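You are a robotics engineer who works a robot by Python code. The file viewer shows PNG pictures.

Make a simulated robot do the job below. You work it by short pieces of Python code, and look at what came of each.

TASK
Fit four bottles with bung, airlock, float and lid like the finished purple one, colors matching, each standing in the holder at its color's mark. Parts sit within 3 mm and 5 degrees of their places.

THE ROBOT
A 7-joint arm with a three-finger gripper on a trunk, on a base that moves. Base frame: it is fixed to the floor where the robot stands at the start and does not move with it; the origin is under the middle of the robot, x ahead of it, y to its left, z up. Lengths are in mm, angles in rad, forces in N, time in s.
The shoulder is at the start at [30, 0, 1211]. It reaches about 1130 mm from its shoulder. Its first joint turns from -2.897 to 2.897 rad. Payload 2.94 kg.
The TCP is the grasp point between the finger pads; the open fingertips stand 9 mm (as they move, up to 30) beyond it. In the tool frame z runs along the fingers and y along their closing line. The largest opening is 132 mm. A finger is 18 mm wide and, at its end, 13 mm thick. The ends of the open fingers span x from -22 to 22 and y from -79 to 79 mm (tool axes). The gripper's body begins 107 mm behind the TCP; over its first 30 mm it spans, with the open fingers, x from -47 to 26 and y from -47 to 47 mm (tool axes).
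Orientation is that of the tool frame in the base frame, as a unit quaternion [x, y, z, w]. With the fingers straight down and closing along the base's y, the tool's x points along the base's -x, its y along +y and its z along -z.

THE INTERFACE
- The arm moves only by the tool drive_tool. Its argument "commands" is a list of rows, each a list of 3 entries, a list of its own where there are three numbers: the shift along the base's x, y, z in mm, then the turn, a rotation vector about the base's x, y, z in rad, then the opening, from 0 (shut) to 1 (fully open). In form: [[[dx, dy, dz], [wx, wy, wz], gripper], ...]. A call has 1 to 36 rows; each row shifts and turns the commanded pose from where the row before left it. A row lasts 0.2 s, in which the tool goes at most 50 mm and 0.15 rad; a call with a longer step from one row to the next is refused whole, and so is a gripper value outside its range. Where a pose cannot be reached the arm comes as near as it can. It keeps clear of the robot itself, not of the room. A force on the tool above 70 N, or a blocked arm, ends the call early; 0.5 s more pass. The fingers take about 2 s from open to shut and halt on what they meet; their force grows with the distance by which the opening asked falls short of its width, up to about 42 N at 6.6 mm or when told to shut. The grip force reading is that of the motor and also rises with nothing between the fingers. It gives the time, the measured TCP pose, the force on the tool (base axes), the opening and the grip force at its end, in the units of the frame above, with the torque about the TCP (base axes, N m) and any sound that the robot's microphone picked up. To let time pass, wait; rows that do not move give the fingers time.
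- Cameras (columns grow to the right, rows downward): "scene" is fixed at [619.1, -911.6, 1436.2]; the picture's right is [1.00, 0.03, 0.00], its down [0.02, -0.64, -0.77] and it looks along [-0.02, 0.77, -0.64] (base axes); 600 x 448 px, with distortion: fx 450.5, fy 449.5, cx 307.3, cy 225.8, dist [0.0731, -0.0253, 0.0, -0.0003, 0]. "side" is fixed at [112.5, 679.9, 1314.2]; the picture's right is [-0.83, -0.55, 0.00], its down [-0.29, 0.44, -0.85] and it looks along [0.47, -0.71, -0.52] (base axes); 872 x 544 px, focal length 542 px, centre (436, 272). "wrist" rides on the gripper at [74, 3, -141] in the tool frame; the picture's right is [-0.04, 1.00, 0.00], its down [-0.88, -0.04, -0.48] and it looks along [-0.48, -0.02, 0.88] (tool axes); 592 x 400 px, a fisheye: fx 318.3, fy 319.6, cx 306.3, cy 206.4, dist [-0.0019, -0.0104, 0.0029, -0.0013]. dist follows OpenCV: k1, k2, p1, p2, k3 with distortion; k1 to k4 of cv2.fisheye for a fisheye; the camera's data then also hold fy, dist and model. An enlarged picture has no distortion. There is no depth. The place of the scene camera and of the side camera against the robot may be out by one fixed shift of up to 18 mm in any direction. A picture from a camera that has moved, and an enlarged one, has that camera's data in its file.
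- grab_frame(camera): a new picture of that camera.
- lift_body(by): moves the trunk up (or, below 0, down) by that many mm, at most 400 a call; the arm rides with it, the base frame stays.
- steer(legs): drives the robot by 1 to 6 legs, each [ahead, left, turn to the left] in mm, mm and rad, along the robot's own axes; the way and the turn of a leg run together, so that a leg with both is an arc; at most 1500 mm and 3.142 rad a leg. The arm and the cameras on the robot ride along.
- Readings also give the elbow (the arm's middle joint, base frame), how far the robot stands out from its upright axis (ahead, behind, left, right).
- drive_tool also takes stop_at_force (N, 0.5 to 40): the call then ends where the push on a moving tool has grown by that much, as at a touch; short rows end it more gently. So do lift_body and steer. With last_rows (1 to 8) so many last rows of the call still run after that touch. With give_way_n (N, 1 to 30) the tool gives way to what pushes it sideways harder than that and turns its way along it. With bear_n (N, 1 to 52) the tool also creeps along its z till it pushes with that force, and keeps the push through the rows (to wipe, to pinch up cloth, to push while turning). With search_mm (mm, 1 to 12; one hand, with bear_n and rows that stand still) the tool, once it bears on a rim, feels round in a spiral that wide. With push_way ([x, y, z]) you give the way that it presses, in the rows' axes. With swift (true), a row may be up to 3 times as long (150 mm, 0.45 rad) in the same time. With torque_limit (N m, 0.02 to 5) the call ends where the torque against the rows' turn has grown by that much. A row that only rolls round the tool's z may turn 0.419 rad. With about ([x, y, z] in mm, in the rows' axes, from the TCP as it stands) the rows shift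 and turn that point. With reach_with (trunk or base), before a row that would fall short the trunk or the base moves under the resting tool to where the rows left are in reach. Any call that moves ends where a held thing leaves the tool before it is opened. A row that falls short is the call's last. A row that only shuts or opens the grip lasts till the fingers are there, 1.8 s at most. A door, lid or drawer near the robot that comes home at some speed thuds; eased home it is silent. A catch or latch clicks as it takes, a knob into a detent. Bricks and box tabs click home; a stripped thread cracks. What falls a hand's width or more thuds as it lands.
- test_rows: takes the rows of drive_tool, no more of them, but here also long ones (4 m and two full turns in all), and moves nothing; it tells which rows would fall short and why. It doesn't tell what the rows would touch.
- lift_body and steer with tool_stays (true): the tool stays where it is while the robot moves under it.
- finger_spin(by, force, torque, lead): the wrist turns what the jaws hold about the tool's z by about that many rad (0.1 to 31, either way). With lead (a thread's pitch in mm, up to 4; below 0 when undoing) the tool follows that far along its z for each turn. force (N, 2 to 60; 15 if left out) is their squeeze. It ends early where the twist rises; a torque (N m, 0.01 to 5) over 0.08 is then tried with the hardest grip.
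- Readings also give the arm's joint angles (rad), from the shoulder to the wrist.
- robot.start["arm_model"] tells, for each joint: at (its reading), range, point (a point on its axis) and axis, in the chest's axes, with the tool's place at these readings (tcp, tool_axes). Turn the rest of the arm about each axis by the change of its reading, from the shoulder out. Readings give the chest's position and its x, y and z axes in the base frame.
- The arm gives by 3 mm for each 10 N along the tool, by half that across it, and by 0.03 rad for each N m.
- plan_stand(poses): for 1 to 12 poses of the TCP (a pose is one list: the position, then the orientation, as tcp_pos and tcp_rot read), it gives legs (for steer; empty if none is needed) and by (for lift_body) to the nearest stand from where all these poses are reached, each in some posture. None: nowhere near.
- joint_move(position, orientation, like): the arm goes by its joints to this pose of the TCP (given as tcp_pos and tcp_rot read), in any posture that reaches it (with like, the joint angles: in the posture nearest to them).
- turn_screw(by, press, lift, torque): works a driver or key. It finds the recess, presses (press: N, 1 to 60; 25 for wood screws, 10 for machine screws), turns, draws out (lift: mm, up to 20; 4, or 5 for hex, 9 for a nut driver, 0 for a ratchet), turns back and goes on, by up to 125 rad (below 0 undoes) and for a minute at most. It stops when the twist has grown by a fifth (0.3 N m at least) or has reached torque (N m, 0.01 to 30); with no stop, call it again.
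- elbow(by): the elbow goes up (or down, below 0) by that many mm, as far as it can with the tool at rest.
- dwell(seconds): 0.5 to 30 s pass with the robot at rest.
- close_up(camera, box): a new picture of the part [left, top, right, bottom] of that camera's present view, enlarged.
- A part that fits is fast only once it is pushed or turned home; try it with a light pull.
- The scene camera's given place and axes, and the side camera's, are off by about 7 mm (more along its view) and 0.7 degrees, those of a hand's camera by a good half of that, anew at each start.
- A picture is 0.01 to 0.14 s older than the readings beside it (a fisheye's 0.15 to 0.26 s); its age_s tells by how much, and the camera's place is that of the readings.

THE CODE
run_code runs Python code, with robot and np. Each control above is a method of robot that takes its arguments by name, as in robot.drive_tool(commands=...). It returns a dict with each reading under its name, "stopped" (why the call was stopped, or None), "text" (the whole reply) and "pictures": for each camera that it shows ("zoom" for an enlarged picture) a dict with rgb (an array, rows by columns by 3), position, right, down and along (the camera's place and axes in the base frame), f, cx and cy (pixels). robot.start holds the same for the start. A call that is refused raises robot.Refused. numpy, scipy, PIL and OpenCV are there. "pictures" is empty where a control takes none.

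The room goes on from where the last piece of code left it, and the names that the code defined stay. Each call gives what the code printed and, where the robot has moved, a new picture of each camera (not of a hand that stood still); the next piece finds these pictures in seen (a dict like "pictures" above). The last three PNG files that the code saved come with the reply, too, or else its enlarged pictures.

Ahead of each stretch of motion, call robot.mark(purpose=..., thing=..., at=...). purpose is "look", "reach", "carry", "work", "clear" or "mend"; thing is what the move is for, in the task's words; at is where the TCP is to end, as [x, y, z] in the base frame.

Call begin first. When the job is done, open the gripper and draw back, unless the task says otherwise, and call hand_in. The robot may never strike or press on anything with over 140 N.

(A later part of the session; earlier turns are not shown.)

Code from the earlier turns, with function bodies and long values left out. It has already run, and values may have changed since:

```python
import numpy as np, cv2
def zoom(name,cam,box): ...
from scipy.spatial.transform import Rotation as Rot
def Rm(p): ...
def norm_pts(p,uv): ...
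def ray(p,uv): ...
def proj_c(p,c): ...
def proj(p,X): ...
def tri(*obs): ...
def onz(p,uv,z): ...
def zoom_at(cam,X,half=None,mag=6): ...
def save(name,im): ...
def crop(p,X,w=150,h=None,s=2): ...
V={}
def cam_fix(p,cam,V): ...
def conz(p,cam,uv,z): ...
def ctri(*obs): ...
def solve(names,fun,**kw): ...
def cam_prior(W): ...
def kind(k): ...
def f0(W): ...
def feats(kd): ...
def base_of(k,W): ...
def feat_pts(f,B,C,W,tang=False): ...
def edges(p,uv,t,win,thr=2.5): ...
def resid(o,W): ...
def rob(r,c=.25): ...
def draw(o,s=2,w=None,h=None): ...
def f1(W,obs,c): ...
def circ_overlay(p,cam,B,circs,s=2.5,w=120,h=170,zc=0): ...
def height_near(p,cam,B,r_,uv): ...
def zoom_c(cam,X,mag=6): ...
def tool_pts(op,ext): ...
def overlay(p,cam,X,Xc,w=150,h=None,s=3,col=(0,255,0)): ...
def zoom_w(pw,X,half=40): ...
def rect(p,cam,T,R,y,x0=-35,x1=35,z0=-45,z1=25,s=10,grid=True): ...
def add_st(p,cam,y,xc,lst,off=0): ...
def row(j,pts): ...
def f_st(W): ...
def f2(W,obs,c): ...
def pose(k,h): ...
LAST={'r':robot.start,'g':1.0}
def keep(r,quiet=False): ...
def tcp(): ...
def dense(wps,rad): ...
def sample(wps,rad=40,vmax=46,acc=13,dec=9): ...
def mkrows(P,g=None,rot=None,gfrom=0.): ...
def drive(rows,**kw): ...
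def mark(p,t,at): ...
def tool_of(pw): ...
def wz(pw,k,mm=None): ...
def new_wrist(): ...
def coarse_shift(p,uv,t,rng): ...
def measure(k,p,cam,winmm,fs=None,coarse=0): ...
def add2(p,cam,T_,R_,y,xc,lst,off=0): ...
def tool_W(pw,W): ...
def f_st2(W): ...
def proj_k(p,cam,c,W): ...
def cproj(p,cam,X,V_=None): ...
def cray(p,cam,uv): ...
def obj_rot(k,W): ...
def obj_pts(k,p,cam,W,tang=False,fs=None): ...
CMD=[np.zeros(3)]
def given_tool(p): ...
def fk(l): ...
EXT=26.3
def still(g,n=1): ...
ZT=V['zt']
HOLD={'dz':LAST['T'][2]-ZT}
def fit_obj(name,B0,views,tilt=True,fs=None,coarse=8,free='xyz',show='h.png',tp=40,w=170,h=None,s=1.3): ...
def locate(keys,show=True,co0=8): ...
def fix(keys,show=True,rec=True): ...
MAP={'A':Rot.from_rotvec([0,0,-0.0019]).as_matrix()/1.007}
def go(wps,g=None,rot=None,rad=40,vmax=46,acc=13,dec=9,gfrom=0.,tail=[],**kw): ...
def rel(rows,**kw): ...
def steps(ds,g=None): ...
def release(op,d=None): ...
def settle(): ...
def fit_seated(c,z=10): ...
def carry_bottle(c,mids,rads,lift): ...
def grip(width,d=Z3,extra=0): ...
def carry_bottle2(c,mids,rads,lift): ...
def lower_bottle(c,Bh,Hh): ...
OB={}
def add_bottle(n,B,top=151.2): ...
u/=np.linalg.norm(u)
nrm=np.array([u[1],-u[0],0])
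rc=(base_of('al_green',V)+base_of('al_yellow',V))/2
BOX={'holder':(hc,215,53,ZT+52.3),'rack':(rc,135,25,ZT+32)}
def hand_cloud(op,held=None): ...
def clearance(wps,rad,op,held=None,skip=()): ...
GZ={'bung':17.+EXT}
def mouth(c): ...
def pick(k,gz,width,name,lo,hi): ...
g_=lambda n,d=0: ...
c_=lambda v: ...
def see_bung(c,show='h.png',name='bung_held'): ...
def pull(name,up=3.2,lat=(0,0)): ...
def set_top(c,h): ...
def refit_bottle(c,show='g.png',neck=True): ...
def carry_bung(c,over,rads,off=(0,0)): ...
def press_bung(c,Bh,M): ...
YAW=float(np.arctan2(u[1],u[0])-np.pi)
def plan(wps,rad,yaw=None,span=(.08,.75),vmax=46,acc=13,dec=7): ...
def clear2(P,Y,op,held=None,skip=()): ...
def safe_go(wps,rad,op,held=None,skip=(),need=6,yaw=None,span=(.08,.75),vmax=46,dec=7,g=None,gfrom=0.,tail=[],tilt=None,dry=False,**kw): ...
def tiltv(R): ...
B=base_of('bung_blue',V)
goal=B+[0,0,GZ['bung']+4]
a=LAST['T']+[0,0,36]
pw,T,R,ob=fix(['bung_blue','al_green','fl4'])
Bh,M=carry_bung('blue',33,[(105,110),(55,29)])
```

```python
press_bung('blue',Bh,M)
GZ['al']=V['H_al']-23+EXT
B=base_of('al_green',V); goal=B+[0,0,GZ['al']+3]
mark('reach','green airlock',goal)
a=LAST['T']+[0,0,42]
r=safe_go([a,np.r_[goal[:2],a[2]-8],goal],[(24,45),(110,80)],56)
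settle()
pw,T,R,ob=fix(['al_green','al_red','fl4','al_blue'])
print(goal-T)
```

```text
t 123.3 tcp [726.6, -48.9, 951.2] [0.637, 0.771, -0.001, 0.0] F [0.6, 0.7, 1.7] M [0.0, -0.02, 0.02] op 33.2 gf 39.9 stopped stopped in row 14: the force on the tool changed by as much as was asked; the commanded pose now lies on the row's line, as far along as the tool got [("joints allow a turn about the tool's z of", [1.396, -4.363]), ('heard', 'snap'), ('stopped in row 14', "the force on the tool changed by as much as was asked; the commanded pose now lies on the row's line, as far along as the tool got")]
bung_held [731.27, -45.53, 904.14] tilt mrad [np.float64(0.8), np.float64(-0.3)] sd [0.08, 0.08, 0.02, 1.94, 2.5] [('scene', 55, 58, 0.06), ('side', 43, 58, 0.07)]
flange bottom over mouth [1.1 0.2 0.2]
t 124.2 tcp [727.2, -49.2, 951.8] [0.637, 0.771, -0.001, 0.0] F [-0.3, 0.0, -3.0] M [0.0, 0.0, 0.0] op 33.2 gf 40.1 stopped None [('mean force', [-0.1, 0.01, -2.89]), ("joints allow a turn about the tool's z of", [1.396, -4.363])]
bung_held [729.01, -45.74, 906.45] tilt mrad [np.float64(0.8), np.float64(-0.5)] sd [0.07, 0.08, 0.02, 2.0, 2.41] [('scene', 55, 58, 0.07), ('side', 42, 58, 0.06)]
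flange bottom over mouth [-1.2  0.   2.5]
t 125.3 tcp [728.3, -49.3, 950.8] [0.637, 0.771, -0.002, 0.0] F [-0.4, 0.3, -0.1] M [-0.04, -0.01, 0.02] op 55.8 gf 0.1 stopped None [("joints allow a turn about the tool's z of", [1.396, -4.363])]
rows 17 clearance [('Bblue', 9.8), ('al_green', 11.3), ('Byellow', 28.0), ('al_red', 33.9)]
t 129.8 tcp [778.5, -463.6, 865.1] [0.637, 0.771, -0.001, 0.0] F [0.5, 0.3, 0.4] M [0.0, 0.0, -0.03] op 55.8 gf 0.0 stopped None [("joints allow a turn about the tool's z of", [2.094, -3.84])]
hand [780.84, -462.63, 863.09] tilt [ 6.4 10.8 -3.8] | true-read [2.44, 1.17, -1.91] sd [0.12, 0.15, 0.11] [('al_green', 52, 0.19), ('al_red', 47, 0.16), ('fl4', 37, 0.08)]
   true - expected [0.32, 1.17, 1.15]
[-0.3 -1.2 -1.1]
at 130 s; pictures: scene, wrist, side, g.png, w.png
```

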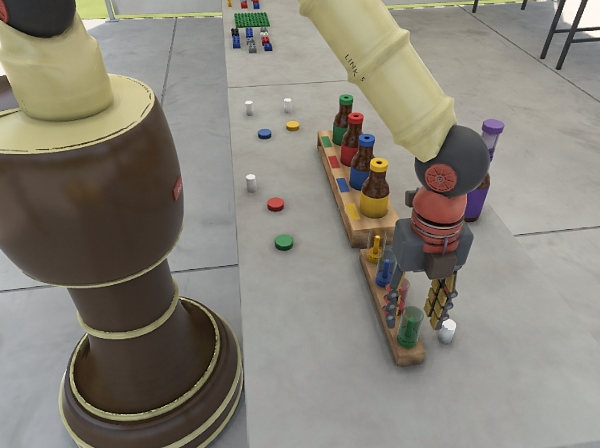

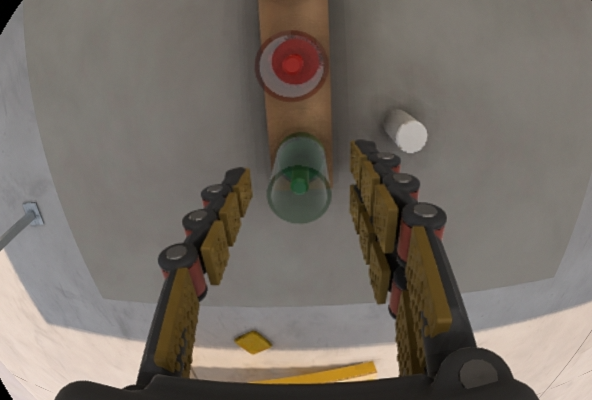

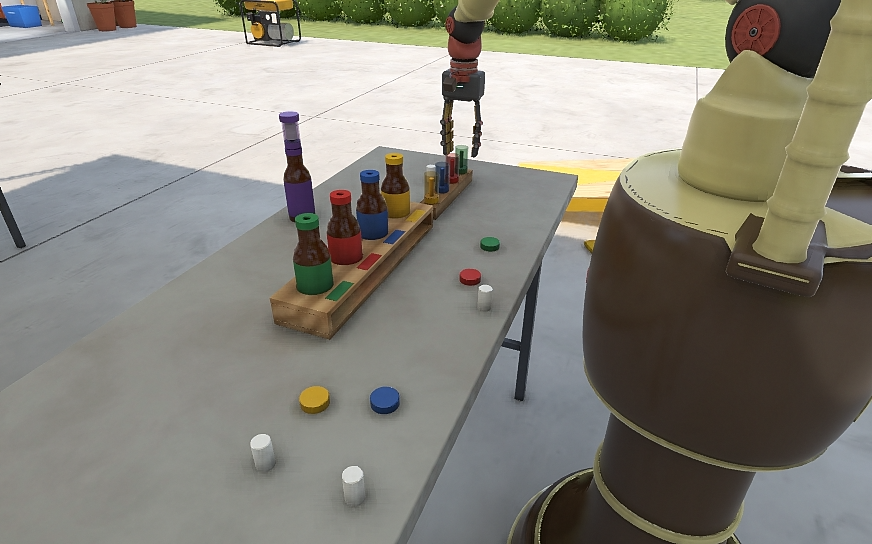

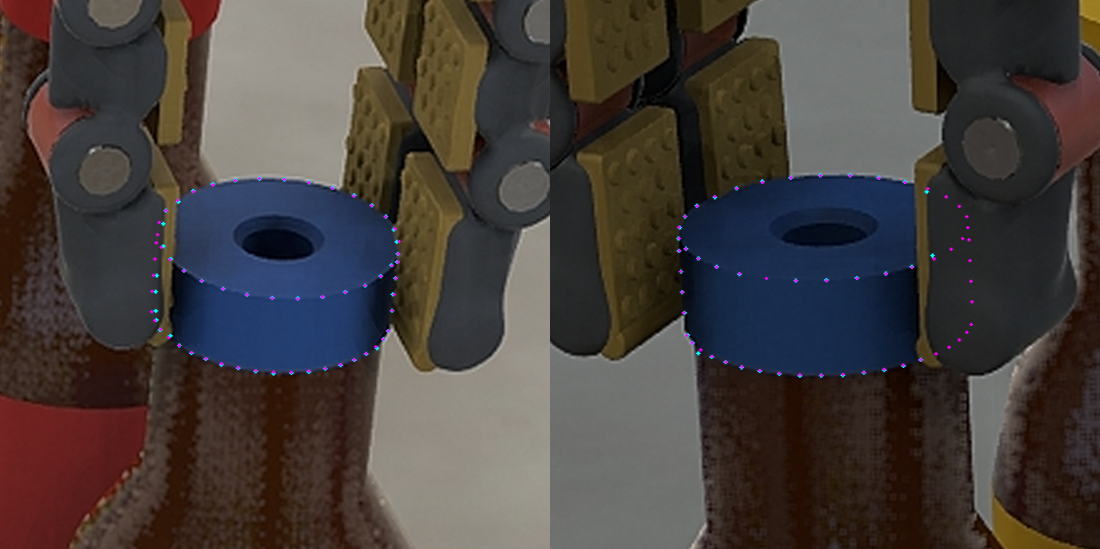

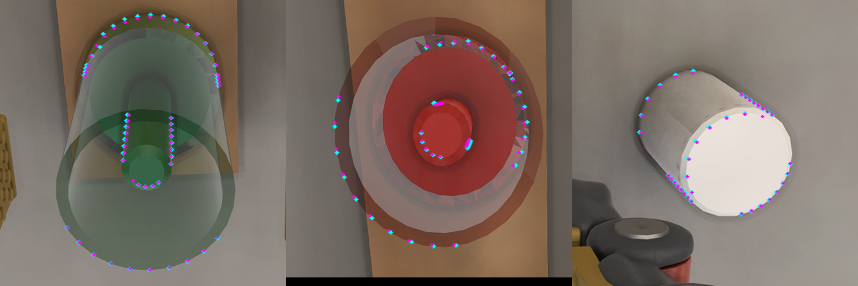

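```python
refit_bottle('blue',None); see_bung('blue',name='bung_sblue',show=None)
def bung_top(c):
    k='bung_s'+c; return base_of(k,V)+obj_rot(k,V)@np.array([0,0,V['H_bung']])
r=pick('al_green',GZ['al'],24,'green airlock',30,35)
HOLD['dz']=GZ['al']-V['Z_al']   # TCP over the airlock's underside
STEM=27.
def carry_al(c,gap,over,rads):
    M=bung_top(c); goal=M+[0,0,STEM+gap+HOLD['dz']]
    held=[(17,-HOLD['dz']),(5,-HOLD['dz']-STEM),(1,-HOLD['dz']-STEM)]
    mark('carry',c+' airlock',goal); zt_=goal[2]+over
    r=safe_go([np.r_[LAST['T'][:2],zt_],np.r_[goal[:2],zt_],goal],rads,34,held,need=gap-.5,skip=('rack',),tail=still(LAST['g'],3))
    return M
M=carry_al('green',5,22,[(120,110),(70,20)])
B0=LAST['T']-[0,0,HOLD['dz']]
vs=[(zoom_c(cm,B0+[0,0,10]),cm) for cm in('scene','side')]
save('a.png',np.hstack([overlay(p,cm,np.array([B0,M,B0-[0,0,STEM]]),B0+[0,0,10],130,200,2.2) for p,cm in vs]))
```

```text
bot_sblue [729.15, -46.08, 769.08] tilt mrad [np.float64(-0.3), np.float64(-2.6)] sd [0.09, 0.16, 0.05, 1.4, 0.89] [('scene', 39, 48, 0.07), ('side', 48, 48, 0.04)]
from hole [-0.4 -0.9 10.2]
bung_sblue [728.92, -46.05, 904.13] tilt mrad [np.float64(1.0), np.float64(-0.3)] sd [0.06, 0.07, 0.02, 1.8, 2.12] [('scene', 58, 58, 0.04), ('side', 58, 58, 0.05)]
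flange bottom over mouth [ 0.1 -0.   0.1]
t 132.6 tcp [778.1, -465.1, 862.2] [0.637, 0.771, 0.001, 0.001] F [-1.4, -0.2, 1.4] M [0.0, 0.03, -0.03] op 31.5 gf 40.8 stopped None [('mean force', [-0.02, -0.03, -0.05]), ("joints allow a turn about the tool's z of", [2.094, -3.84])]
rows 22 clearance [('Bgreen', 5.0), ('Bred', 27.0), ('Bblue', 27.0), ('Byellow', 27.0)]
t 138.4 tcp [691.2, 146.5, 1034.4] [0.637, 0.771, -0.001, 0.0] F [0.5, -0.6, -1.0] M [0.02, 0.01, -0.01] op 31.5 gf 40.9 stopped None [('mean force', [0.05, 0.1, -0.23]), ("joints allow a turn about the tool's z of", [1.047, -4.712])]
at 138 s; pictures: scene, wrist, side, a.png
```

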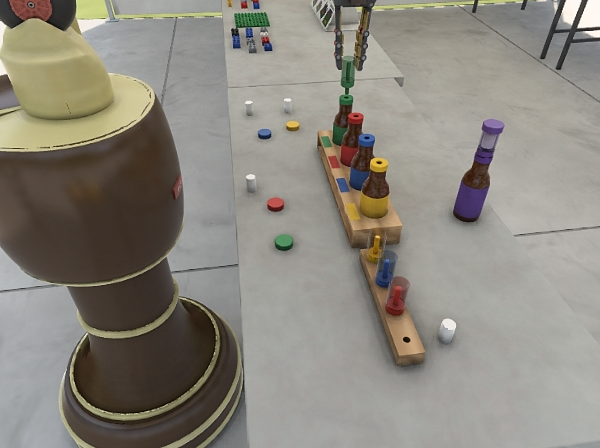

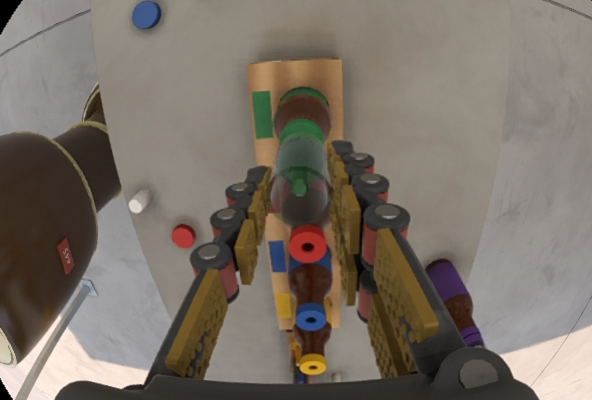

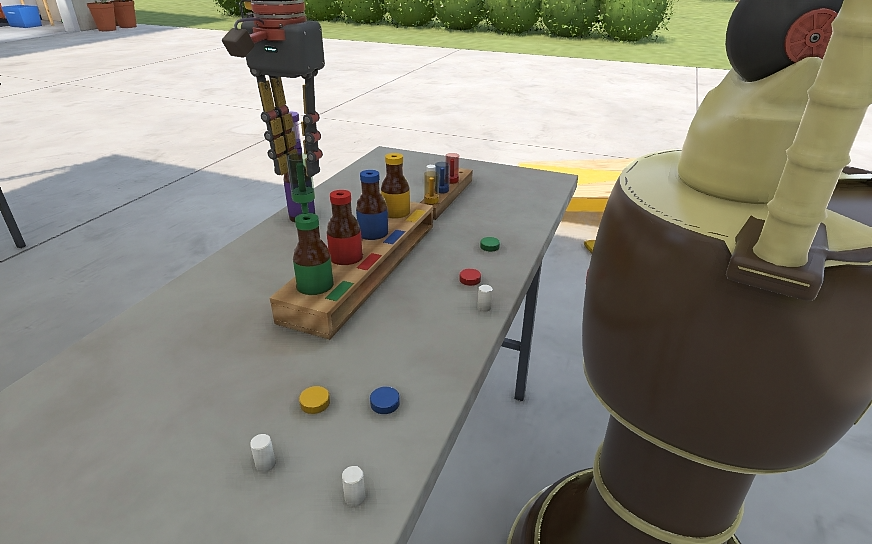

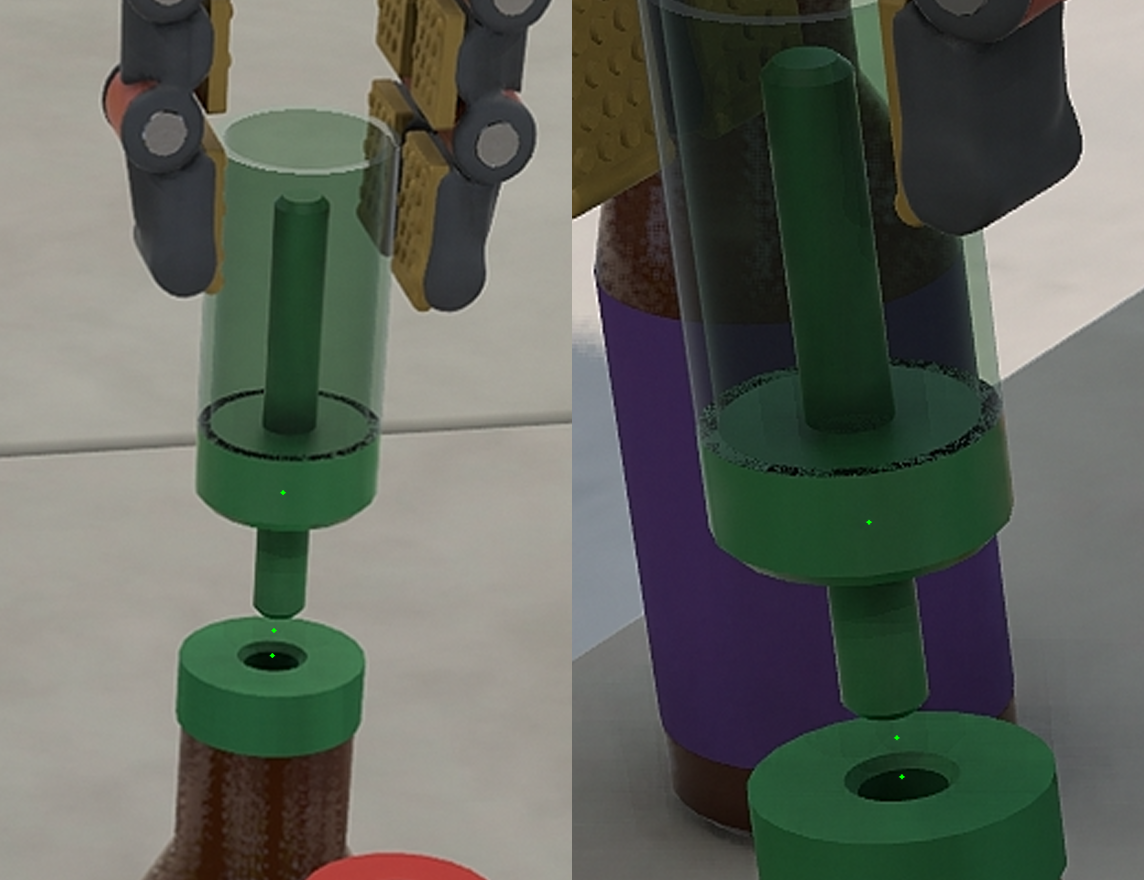

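```python
ZP=V['Z_pipe']-V['Z_al']; HA=V['H_al']-V['Z_al']
FAL=[('side',g_('R_al'),(c_(2),c_(10)),0,0,6),('side',g_('R_pipe'),(c_(22),c_(ZP-4)),0,0,12),('arc',g_('R_pipe',-1.5),c_(ZP),130,230,6),('arc',g_('R_al'),c_(0),-75,-35,5),('arc',g_('R_al'),c_(0),35,75,5),('arc',g_('R_al'),c_(0),-30,30,5)]
FST=[('side',g_('R_pipe'),(c_(-20),c_(-12)),0,0,8)]
def see_al(c,B0,stem=True,name='al_held',show='h.png',co=4):
    vs=[(zoom_c(cm,B0+[0,0,15]),cm) for cm in('scene','side')]
    B,ob=fit_obj(name,B0,vs,fs=FAL+(FST if stem else []),w=120,h=200,s=2.,coarse=co,tp=20,show=show); return B,obj_rot(name,V),vs
Bh,Q,vs=see_al('green',B0+[0,0,1])
p=vs[0][0]; c=cproj(p,'scene',B0+[0,0,15])[0]
tip=Bh+Q@[0,0,-23.5]; print('tip - hole',tip-M)
save('a.png',np.hstack([circ_overlay(p,cm,Bh,[(3.3,-24),(4.8,-22.5)],4,60,60,-22) for p,cm in vs]))
```

```text
al_held [691.09, 153.0, 964.8] tilt mrad [np.float64(-2.7), np.float64(-7.3)] sd [0.03, 0.05, 0.05, 1.63, 0.9] [('scene', 73, 73, 0.07), ('side', 73, 73, 0.25)]
tip - hole [0.6 0.7 9. ]
at 138 s; pictures: h.png, a.png
```

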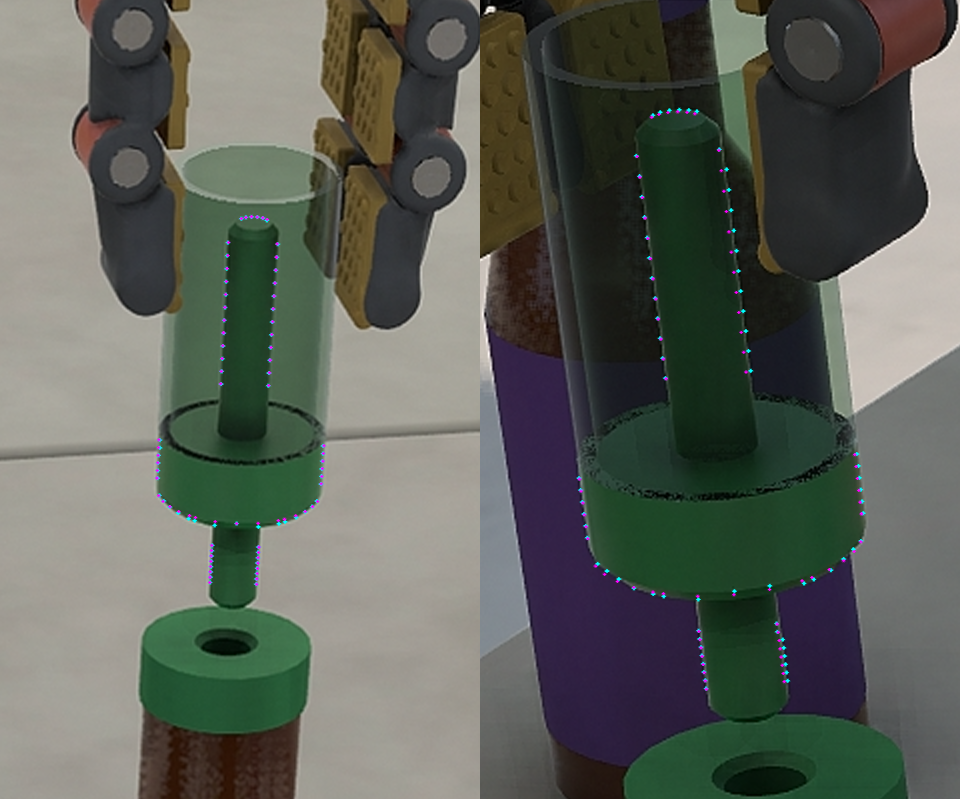

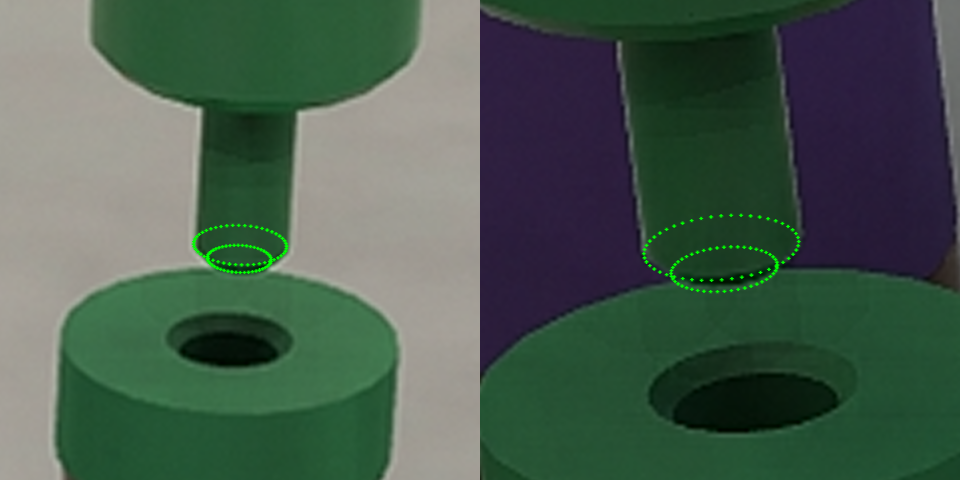

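```python
STEM=23.8
def press_al(c,Bh,Q):
    M=bung_top(c); tip=Bh+Q@[0,0,-STEM]; e=M-tip; D=Bh[2]-M[2]-2.0; gap=tip[2]-M[2]
    mark('work',c+' airlock',LAST['T']+[e[0],e[1],-D])
    rest=D-gap-4-3
    r=rel(steps([[e[0]*.6,e[1]*.6,-gap*.4],[e[0]*.4,e[1]*.4,-gap*.5],[0,0,-gap*.1-1.5],[0,0,-2.5]]+[[0,0,-rest/4]]*4+[[0,0,-1.5]]*10),stop_at_force=18)
    B,Q,vs=see_al(c,M+[0,0,2],stem=False,co=3); print('over bung top',B-M)
    return r,B
r,B=press_al('green',Bh,Q)
```

```text
t 142.2 tcp [690.4, 146.9, 1004.4] [0.636, 0.771, -0.004, -0.001] F [-1.4, 0.1, 4.0] M [0.0, 0.13, -0.02] op 31.5 gf 40.5 stopped stopped in row 17: the force on the tool changed by as much as was asked; the commanded pose now lies on the row's line, as far along as the tool got [("joints allow a turn about the tool's z of", [1.047, -4.712]), ('heard', 'snap, pop'), ('stopped in row 17', "the force on the tool changed by as much as was asked; the commanded pose now lies on the row's line, as far along as the tool got")]
al_held [690.74, 152.33, 934.31] tilt mrad [np.float64(-7.8), np.float64(-0.2)] sd [0.05, 0.09, 0.03, 2.62, 1.56] [('scene', 57, 57, 0.07), ('side', 57, 57, 0.14)]
over bung top [0.1 0.1 2. ]
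at 142 s; pictures: scene, wrist, side, h.png
```

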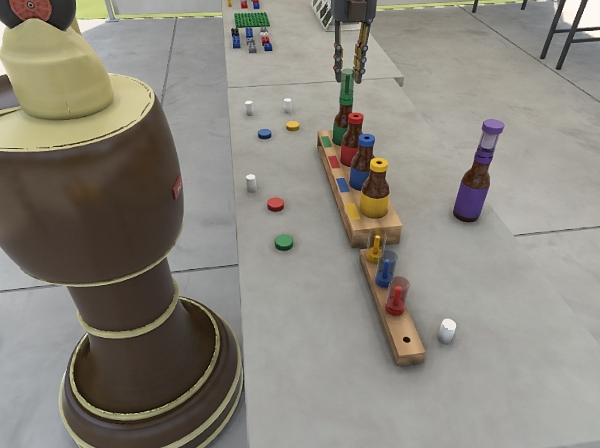

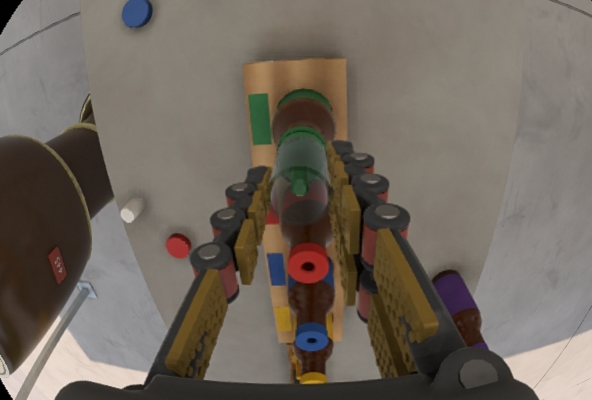

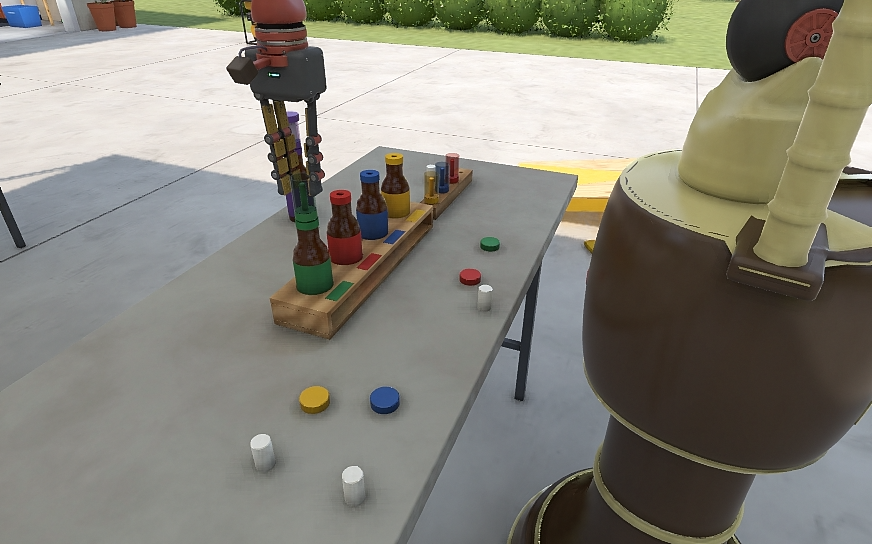

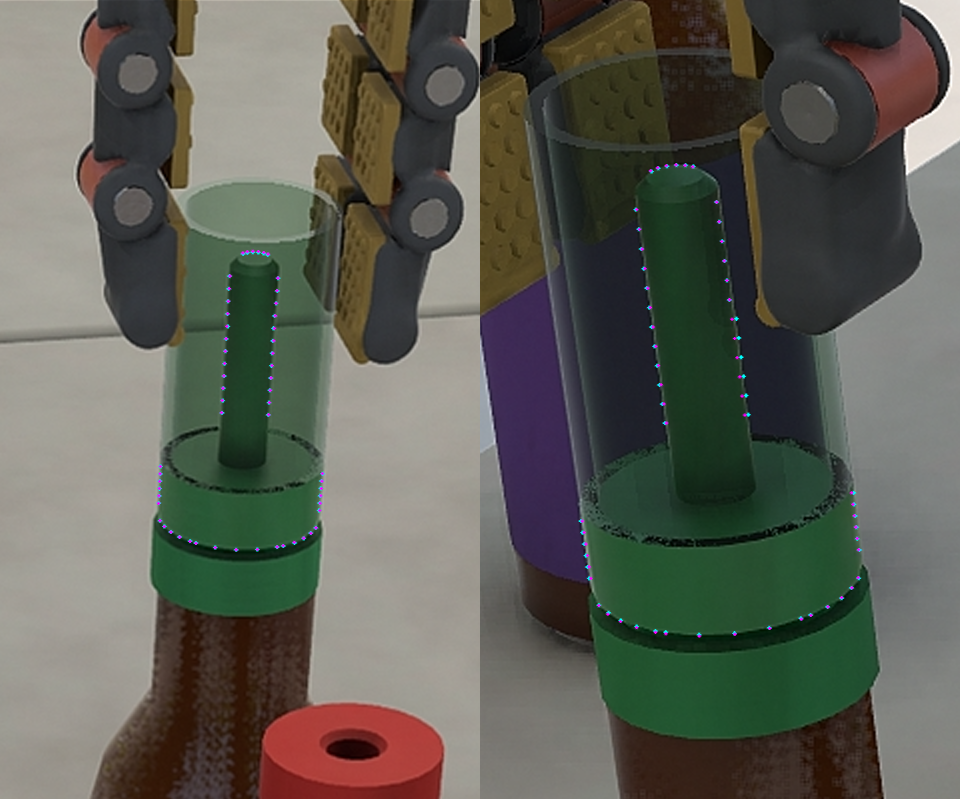

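```python
LAST['T']=B+[0,0,HOLD['dz']]
f=pull('green airlock',3.6)
M=bung_top('green')
B,Q,vs=see_al('green',M+[0,0,4],stem=False,co=3); print('over bung top',B-M)
Bb=see_bung('green',show='g.png')
```

```text
t 143.1 tcp [689.9, 147.1, 1008.1] [0.638, 0.77, -0.001, 0.0] F [-0.7, 0.6, -0.4] M [0.02, 0.02, -0.02] op 31.5 gf 40.4 stopped None [('mean force', [0.27, 0.52, -0.55]), ("joints allow a turn about the tool's z of", [1.047, -4.712])]
al_held [690.63, 151.05, 937.22] tilt mrad [np.float64(-7.7), np.float64(-7.4)] sd [0.05, 0.09, 0.03, 2.68, 1.57] [('scene', 57, 57, 0.07), ('side', 57, 57, 0.1)]
over bung top [ 0.  -1.2  4.9]
bung_held [690.67, 151.19, 906.91] tilt mrad [np.float64(2.8), np.float64(-2.8)] sd [0.08, 0.1, 0.03, 2.59, 2.72] [('scene', 54, 58, 0.1), ('side', 52, 58, 0.06)]
flange bottom over mouth [ 0.2 -1.2  2.9]
at 143 s; pictures: scene, wrist, side, h.png, g.png
```

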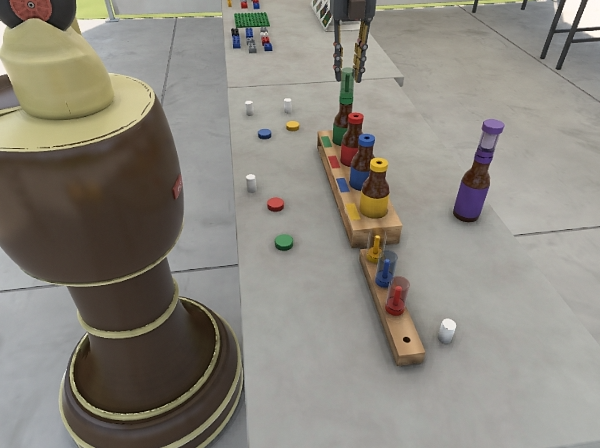

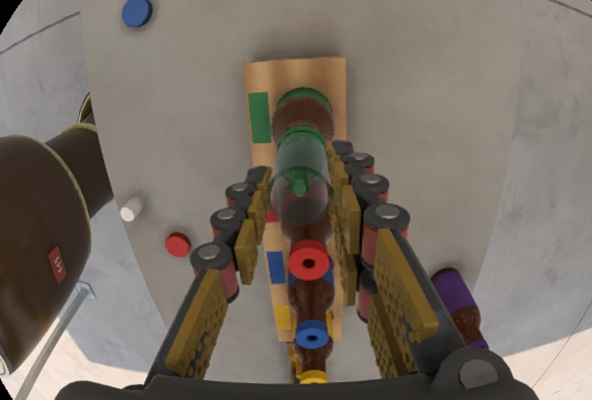

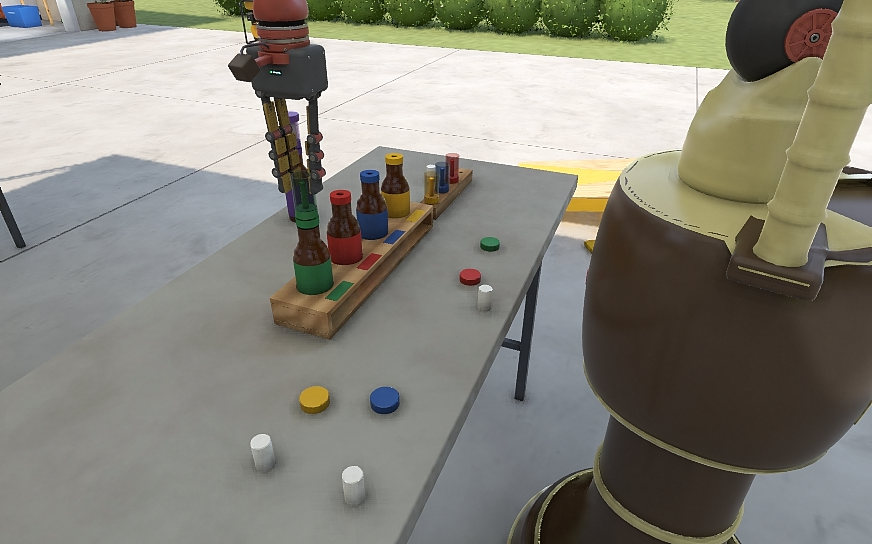

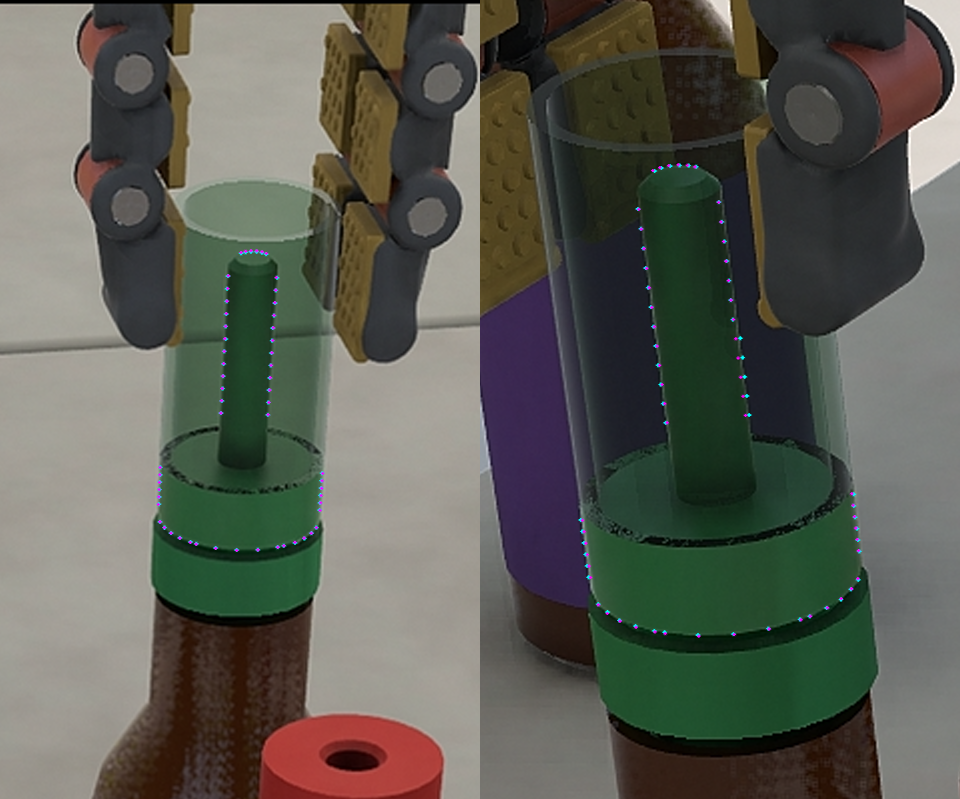

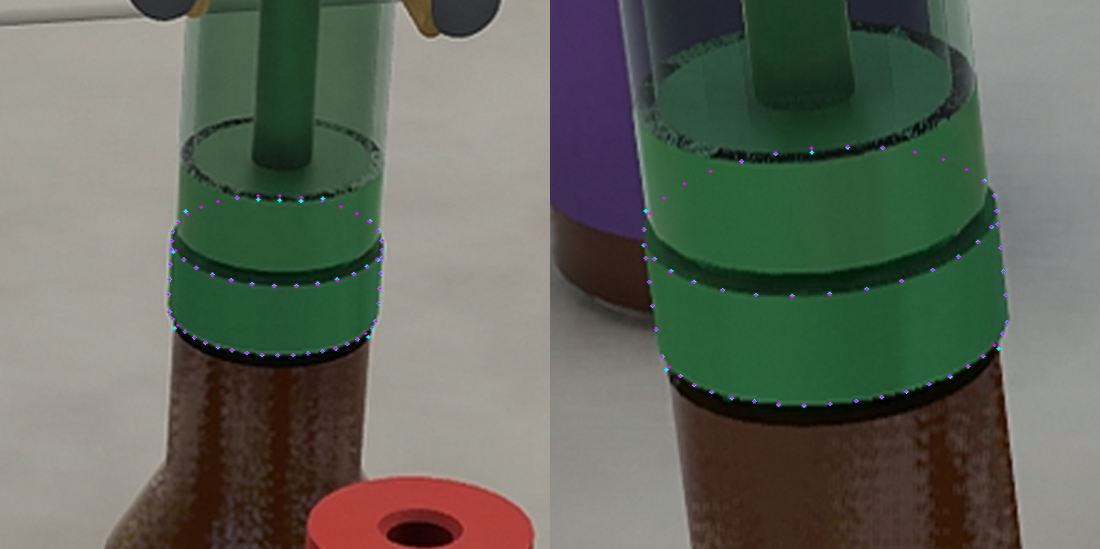

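```python
LAST['T']=B+[0,0,HOLD['dz']]
mark('mend','green bung',LAST['T']+[0,0,16])
r=rel(steps([[0,.5,4],[0,.4,8],[0,0,4]])+still(LAST['g'],4))
# airlock with the bung on its stem, as one body (origin: airlock's lower edge)
zb=-2.0
FAB=FAL[:3]+[('arc',g_('R_bung'),c_(zb-12.01),-80,80,20),('side',g_('R_bung'),(c_(zb-10),c_(zb-2)),0,0,5),('arc',g_('R_bung'),c_(zb),-70,70,12)]
FPL=[('arc',g_('Rplug'),c_(zb-28.16),-75,75,14)]
B0=LAST['T']-[0,0,HOLD['dz']]
vs=[(zoom_c(cm,B0+[0,0,10]),cm) for cm in('scene','side')]
Bh,ob=fit_obj('al_held',B0,vs,fs=FAB+FPL,w=120,h=210,s=2.,coarse=3,tp=20)
refit_bottle('green',None)
M=mouth('green'); Q=obj_rot('al_held',V); print('plug tip - mouth',Bh+Q@[0,0,zb-28.16]-M)
pw,T,R,ob=fix(['lid_blue','lid_red','fl3','lid_green'],show=False)
```

```text
t 144.6 tcp [688.8, 146.7, 1023.9] [0.638, 0.77, -0.001, 0.001] F [1.2, -1.2, -0.2] M [-0.02, 0.04, 0.02] op 31.5 gf 40.9 stopped None [('mean force', [0.39, -0.03, -0.05]), ("joints allow a turn about the tool's z of", [1.047, -4.712])]
al_held [690.27, 152.01, 953.54] tilt mrad [np.float64(-6.7), np.float64(-6.6)] sd [0.02, 0.03, 0.02, 1.35, 0.86] [('scene', 97, 98, 0.05), ('side', 98, 98, 0.08)]
bot_sgreen [690.93, 152.19, 768.99] tilt mrad [np.float64(0.4), np.float64(-0.8)] sd [0.09, 0.12, 0.04, 1.08, 0.85] [('scene', 43, 48, 0.06), ('side', 48, 48, 0.02)]
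from hole [-0.1 -0.4 10.1]
plug tip - mouth [-0.3 -0.3  3.3]
hand [688.88, 151.93, 1022.56] tilt [-2.  -4.2 -0.4] | true-read [0.08, 5.23, -1.34] sd [0.52, 0.44, 0.41] [('lid_blue', 45, 0.18), ('lid_red', 44, 0.07), ('fl3', 37, 0.05), ('lid_green', 11, 0.42)]
   true - expected [-1.75, -0.03, 1.2]
at 145 s; pictures: scene, wrist, side, h.png
```

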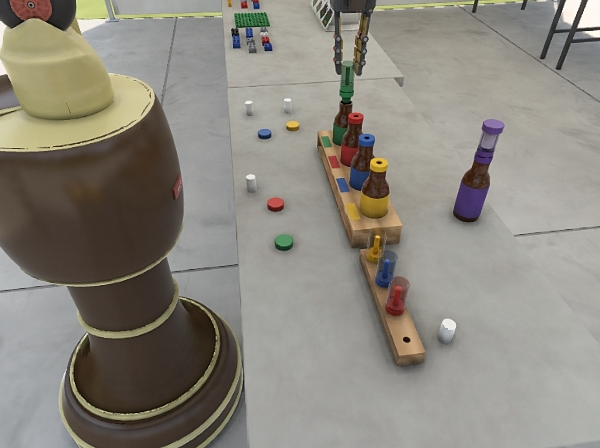

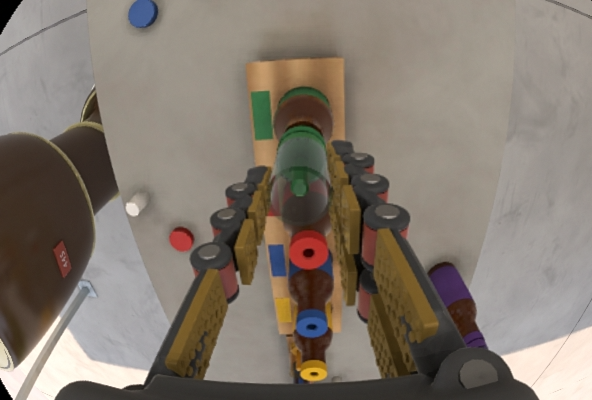

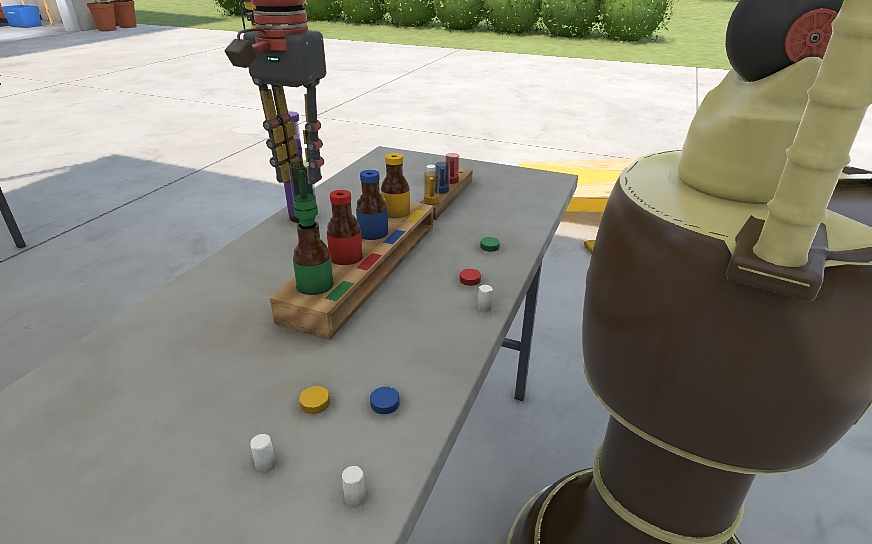

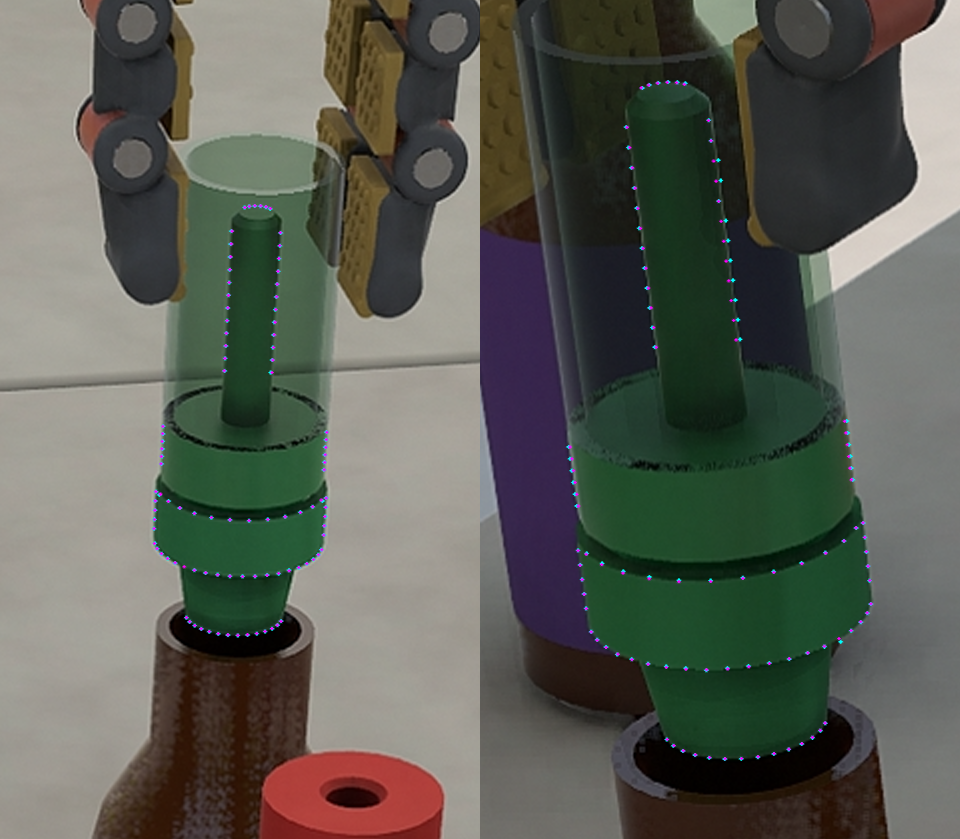

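```python
LAST['T']=Bh+Q@[0,0,HOLD['dz']]
def turn_steps(ds,w,k=2):
    rows=steps(ds)
    for i in range(k): rows[i][1]=[float(x)/k for x in w]
    return rows
fl=Bh+Q@[0,0,zb-12.01]; e=M-fl; w=np.array([5.5,6.5,0])*1e-3
comp=np.cross(w,[0,0,HOLD['dz']+14])    # TCP shift that keeps the flange in place under the turn
e2=e+comp; print(e,comp)
mark('mend','green bung',LAST['T']+e2)
D=-e[2]/1.007
r=rel(turn_steps([[e2[0]*.5,e2[1]*.5,-2],[e2[0]*.5,e2[1]*.5,-4],[0,0,-5],[0,0,-4],[0,0,-(D-16.5)],[0,0,-1.5]],w)+still(LAST['g'],3))
def see_ab(c='green',show='h.png'):
    M=mouth(c); B0=M+[0,0,14.2]
    vs=[(zoom_c(cm,B0+[0,0,10]),cm) for cm in('scene','side')]
    B,ob=fit_obj('al_held',B0,vs,fs=FAB,w=120,h=210,s=2.,coarse=3,tp=20,show=show); Q=obj_rot('al_held',V)
    print('flange - mouth',np.round(B+Q@[0,0,zb-12.01]-M,2)); return B,Q
B,Q=see_ab()
```

```text
[  0.4   0.2 -19.4] [ 0.5 -0.5  0. ]
t 146.5 tcp [689.8, 147.3, 1005.3] [0.637, 0.771, 0.0, -0.001] F [0.7, 0.5, 3.1] M [-0.04, 0.01, -0.01] op 31.5 gf 40.9 stopped None [('mean force', [0.19, -0.31, 1.29]), ("joints allow a turn about the tool's z of", [1.047, -4.712])]
al_held [690.55, 152.55, 935.34] tilt mrad [np.float64(0.5), np.float64(-4.7)] sd [0.03, 0.04, 0.02, 1.64, 1.02] [('scene', 84, 84, 0.06), ('side', 84, 84, 0.07)]
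flange - mouth [-0.2  0.4  1.2]
at 147 s; pictures: scene, wrist, side, h.png
```

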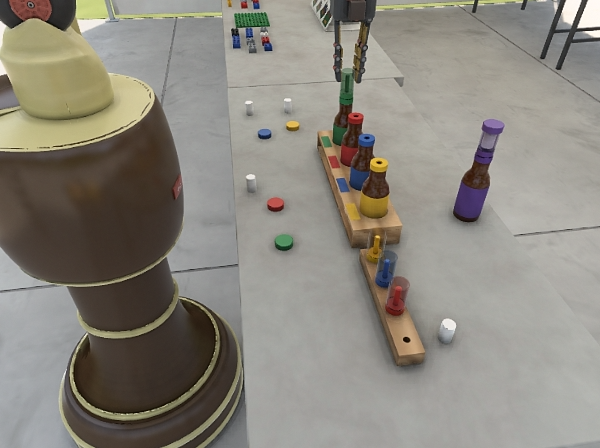

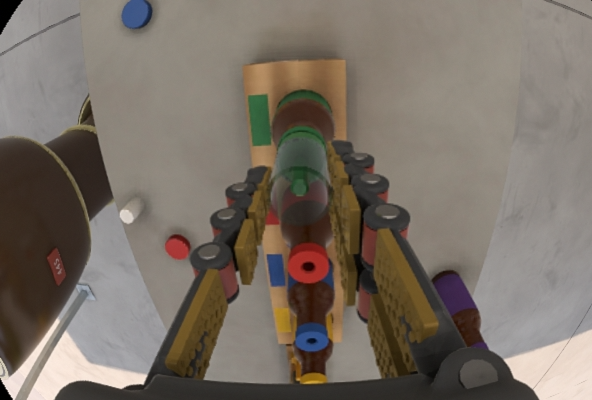

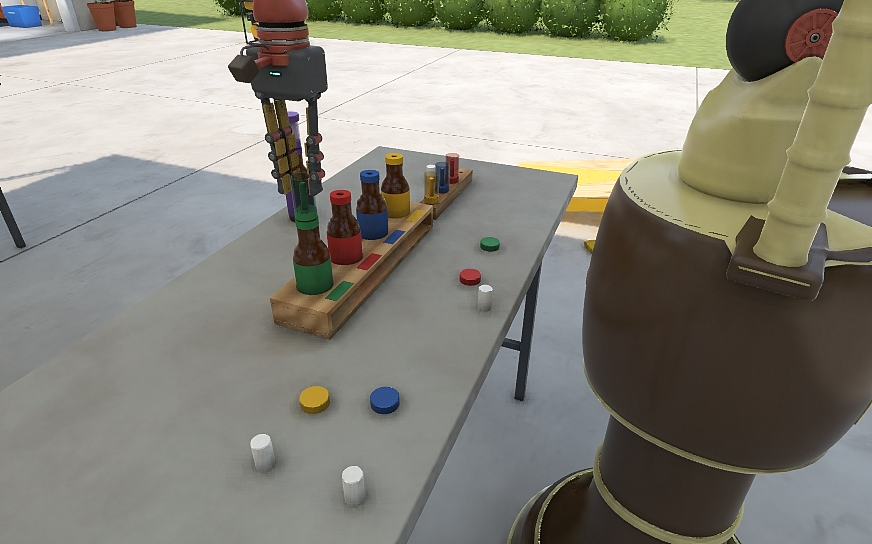

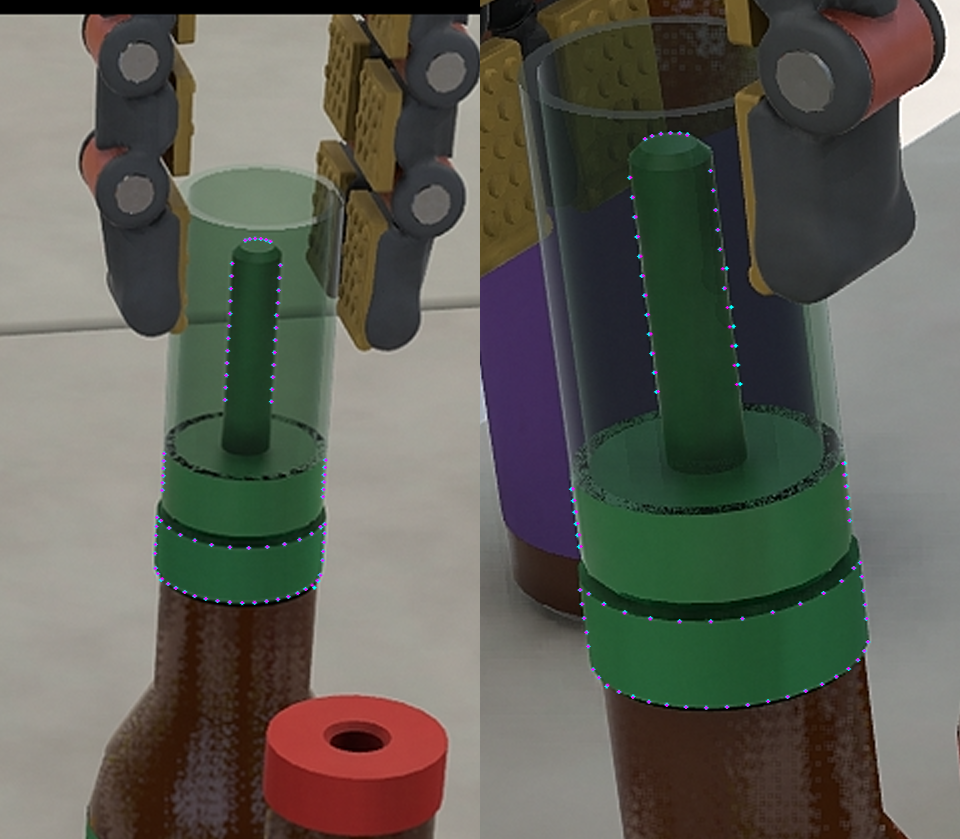

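```python
def ease_in(name,step=1.,n=9,fmax=24,purpose='work'):
    mark(purpose,name,LAST['T']-[0,0,1.2]); tot=0
    for i in range(n):
        r=robot.drive_tool(commands=steps([[0,0,-step]])); keep(r,True); tot+=step
        print(round(tot,1),r['t'],r['tcp_pos'],r['tcp_rot'],r['ft_force'],r['wrist_torque'],r.get('heard'),r['stopped'])
        if r.get('heard') or r['ft_force'][2]>fmax or r['stopped']: break
    return r,tot
r,tot=ease_in('green bung',purpose='mend')
B,Q=see_ab()
```

```text
1.0 147.0 [689.9, 147.3, 1004.9] [0.637, 0.771, 0.0, -0.001] [-0.9, -0.2, 3.8] [-0.05, 0.03, -0.03] None None
2.0 147.3 [689.9, 147.3, 1004.8] [0.637, 0.771, 0.0, -0.001] [0.5, -0.7, 3.5] [-0.06, -0.04, 0.0] None None
3.0 147.8 [690.0, 145.8, 1004.5] [0.637, 0.771, -0.001, -0.002] [0.2, -0.7, 7.4] [-0.13, 0.15, -0.01] None None
4.0 148.2 [690.0, 145.8, 1004.5] [0.637, 0.771, -0.002, -0.001] [0.0, -1.4, 9.8] [-0.17, 0.14, 0.04] None None
5.0 148.7 [689.9, 145.7, 1004.5] [0.637, 0.771, 0.0, -0.001] [-1.4, 0.6, 11.8] [-0.1, 0.16, 0.02] None None
6.0 149.1 [690.1, 146.0, 1004.4] [0.637, 0.771, -0.002, -0.001] [-0.8, -0.9, 13.6] [-0.11, 0.2, 0.02] None None
7.0 149.5 [690.3, 146.1, 1004.4] [0.637, 0.771, -0.003, -0.002] [-1.4, -1.7, 15.2] [-0.26, 0.23, 0.0] None None
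8.0 149.9 [690.4, 146.2, 1004.4] [0.637, 0.771, -0.003, -0.002] [-1.8, -2.5, 16.6] [-0.23, 0.24, -0.01] None None
9.0 150.4 [690.5, 147.6, 1003.8] [0.637, 0.771, -0.004, -0.002] [-2.5, -2.5, 19.3] [-0.26, 0.31, -0.02] None None
al_held [690.92, 152.95, 934.04] tilt mrad [np.float64(-4.9), np.float64(0.9)] sd [0.03, 0.04, 0.02, 1.59, 1.03] [('scene', 84, 84, 0.08), ('side', 84, 84, 0.09)]
flange - mouth [ 0.1  0.8 -0.1]
at 150 s; pictures: scene, wrist, side, h.png
```

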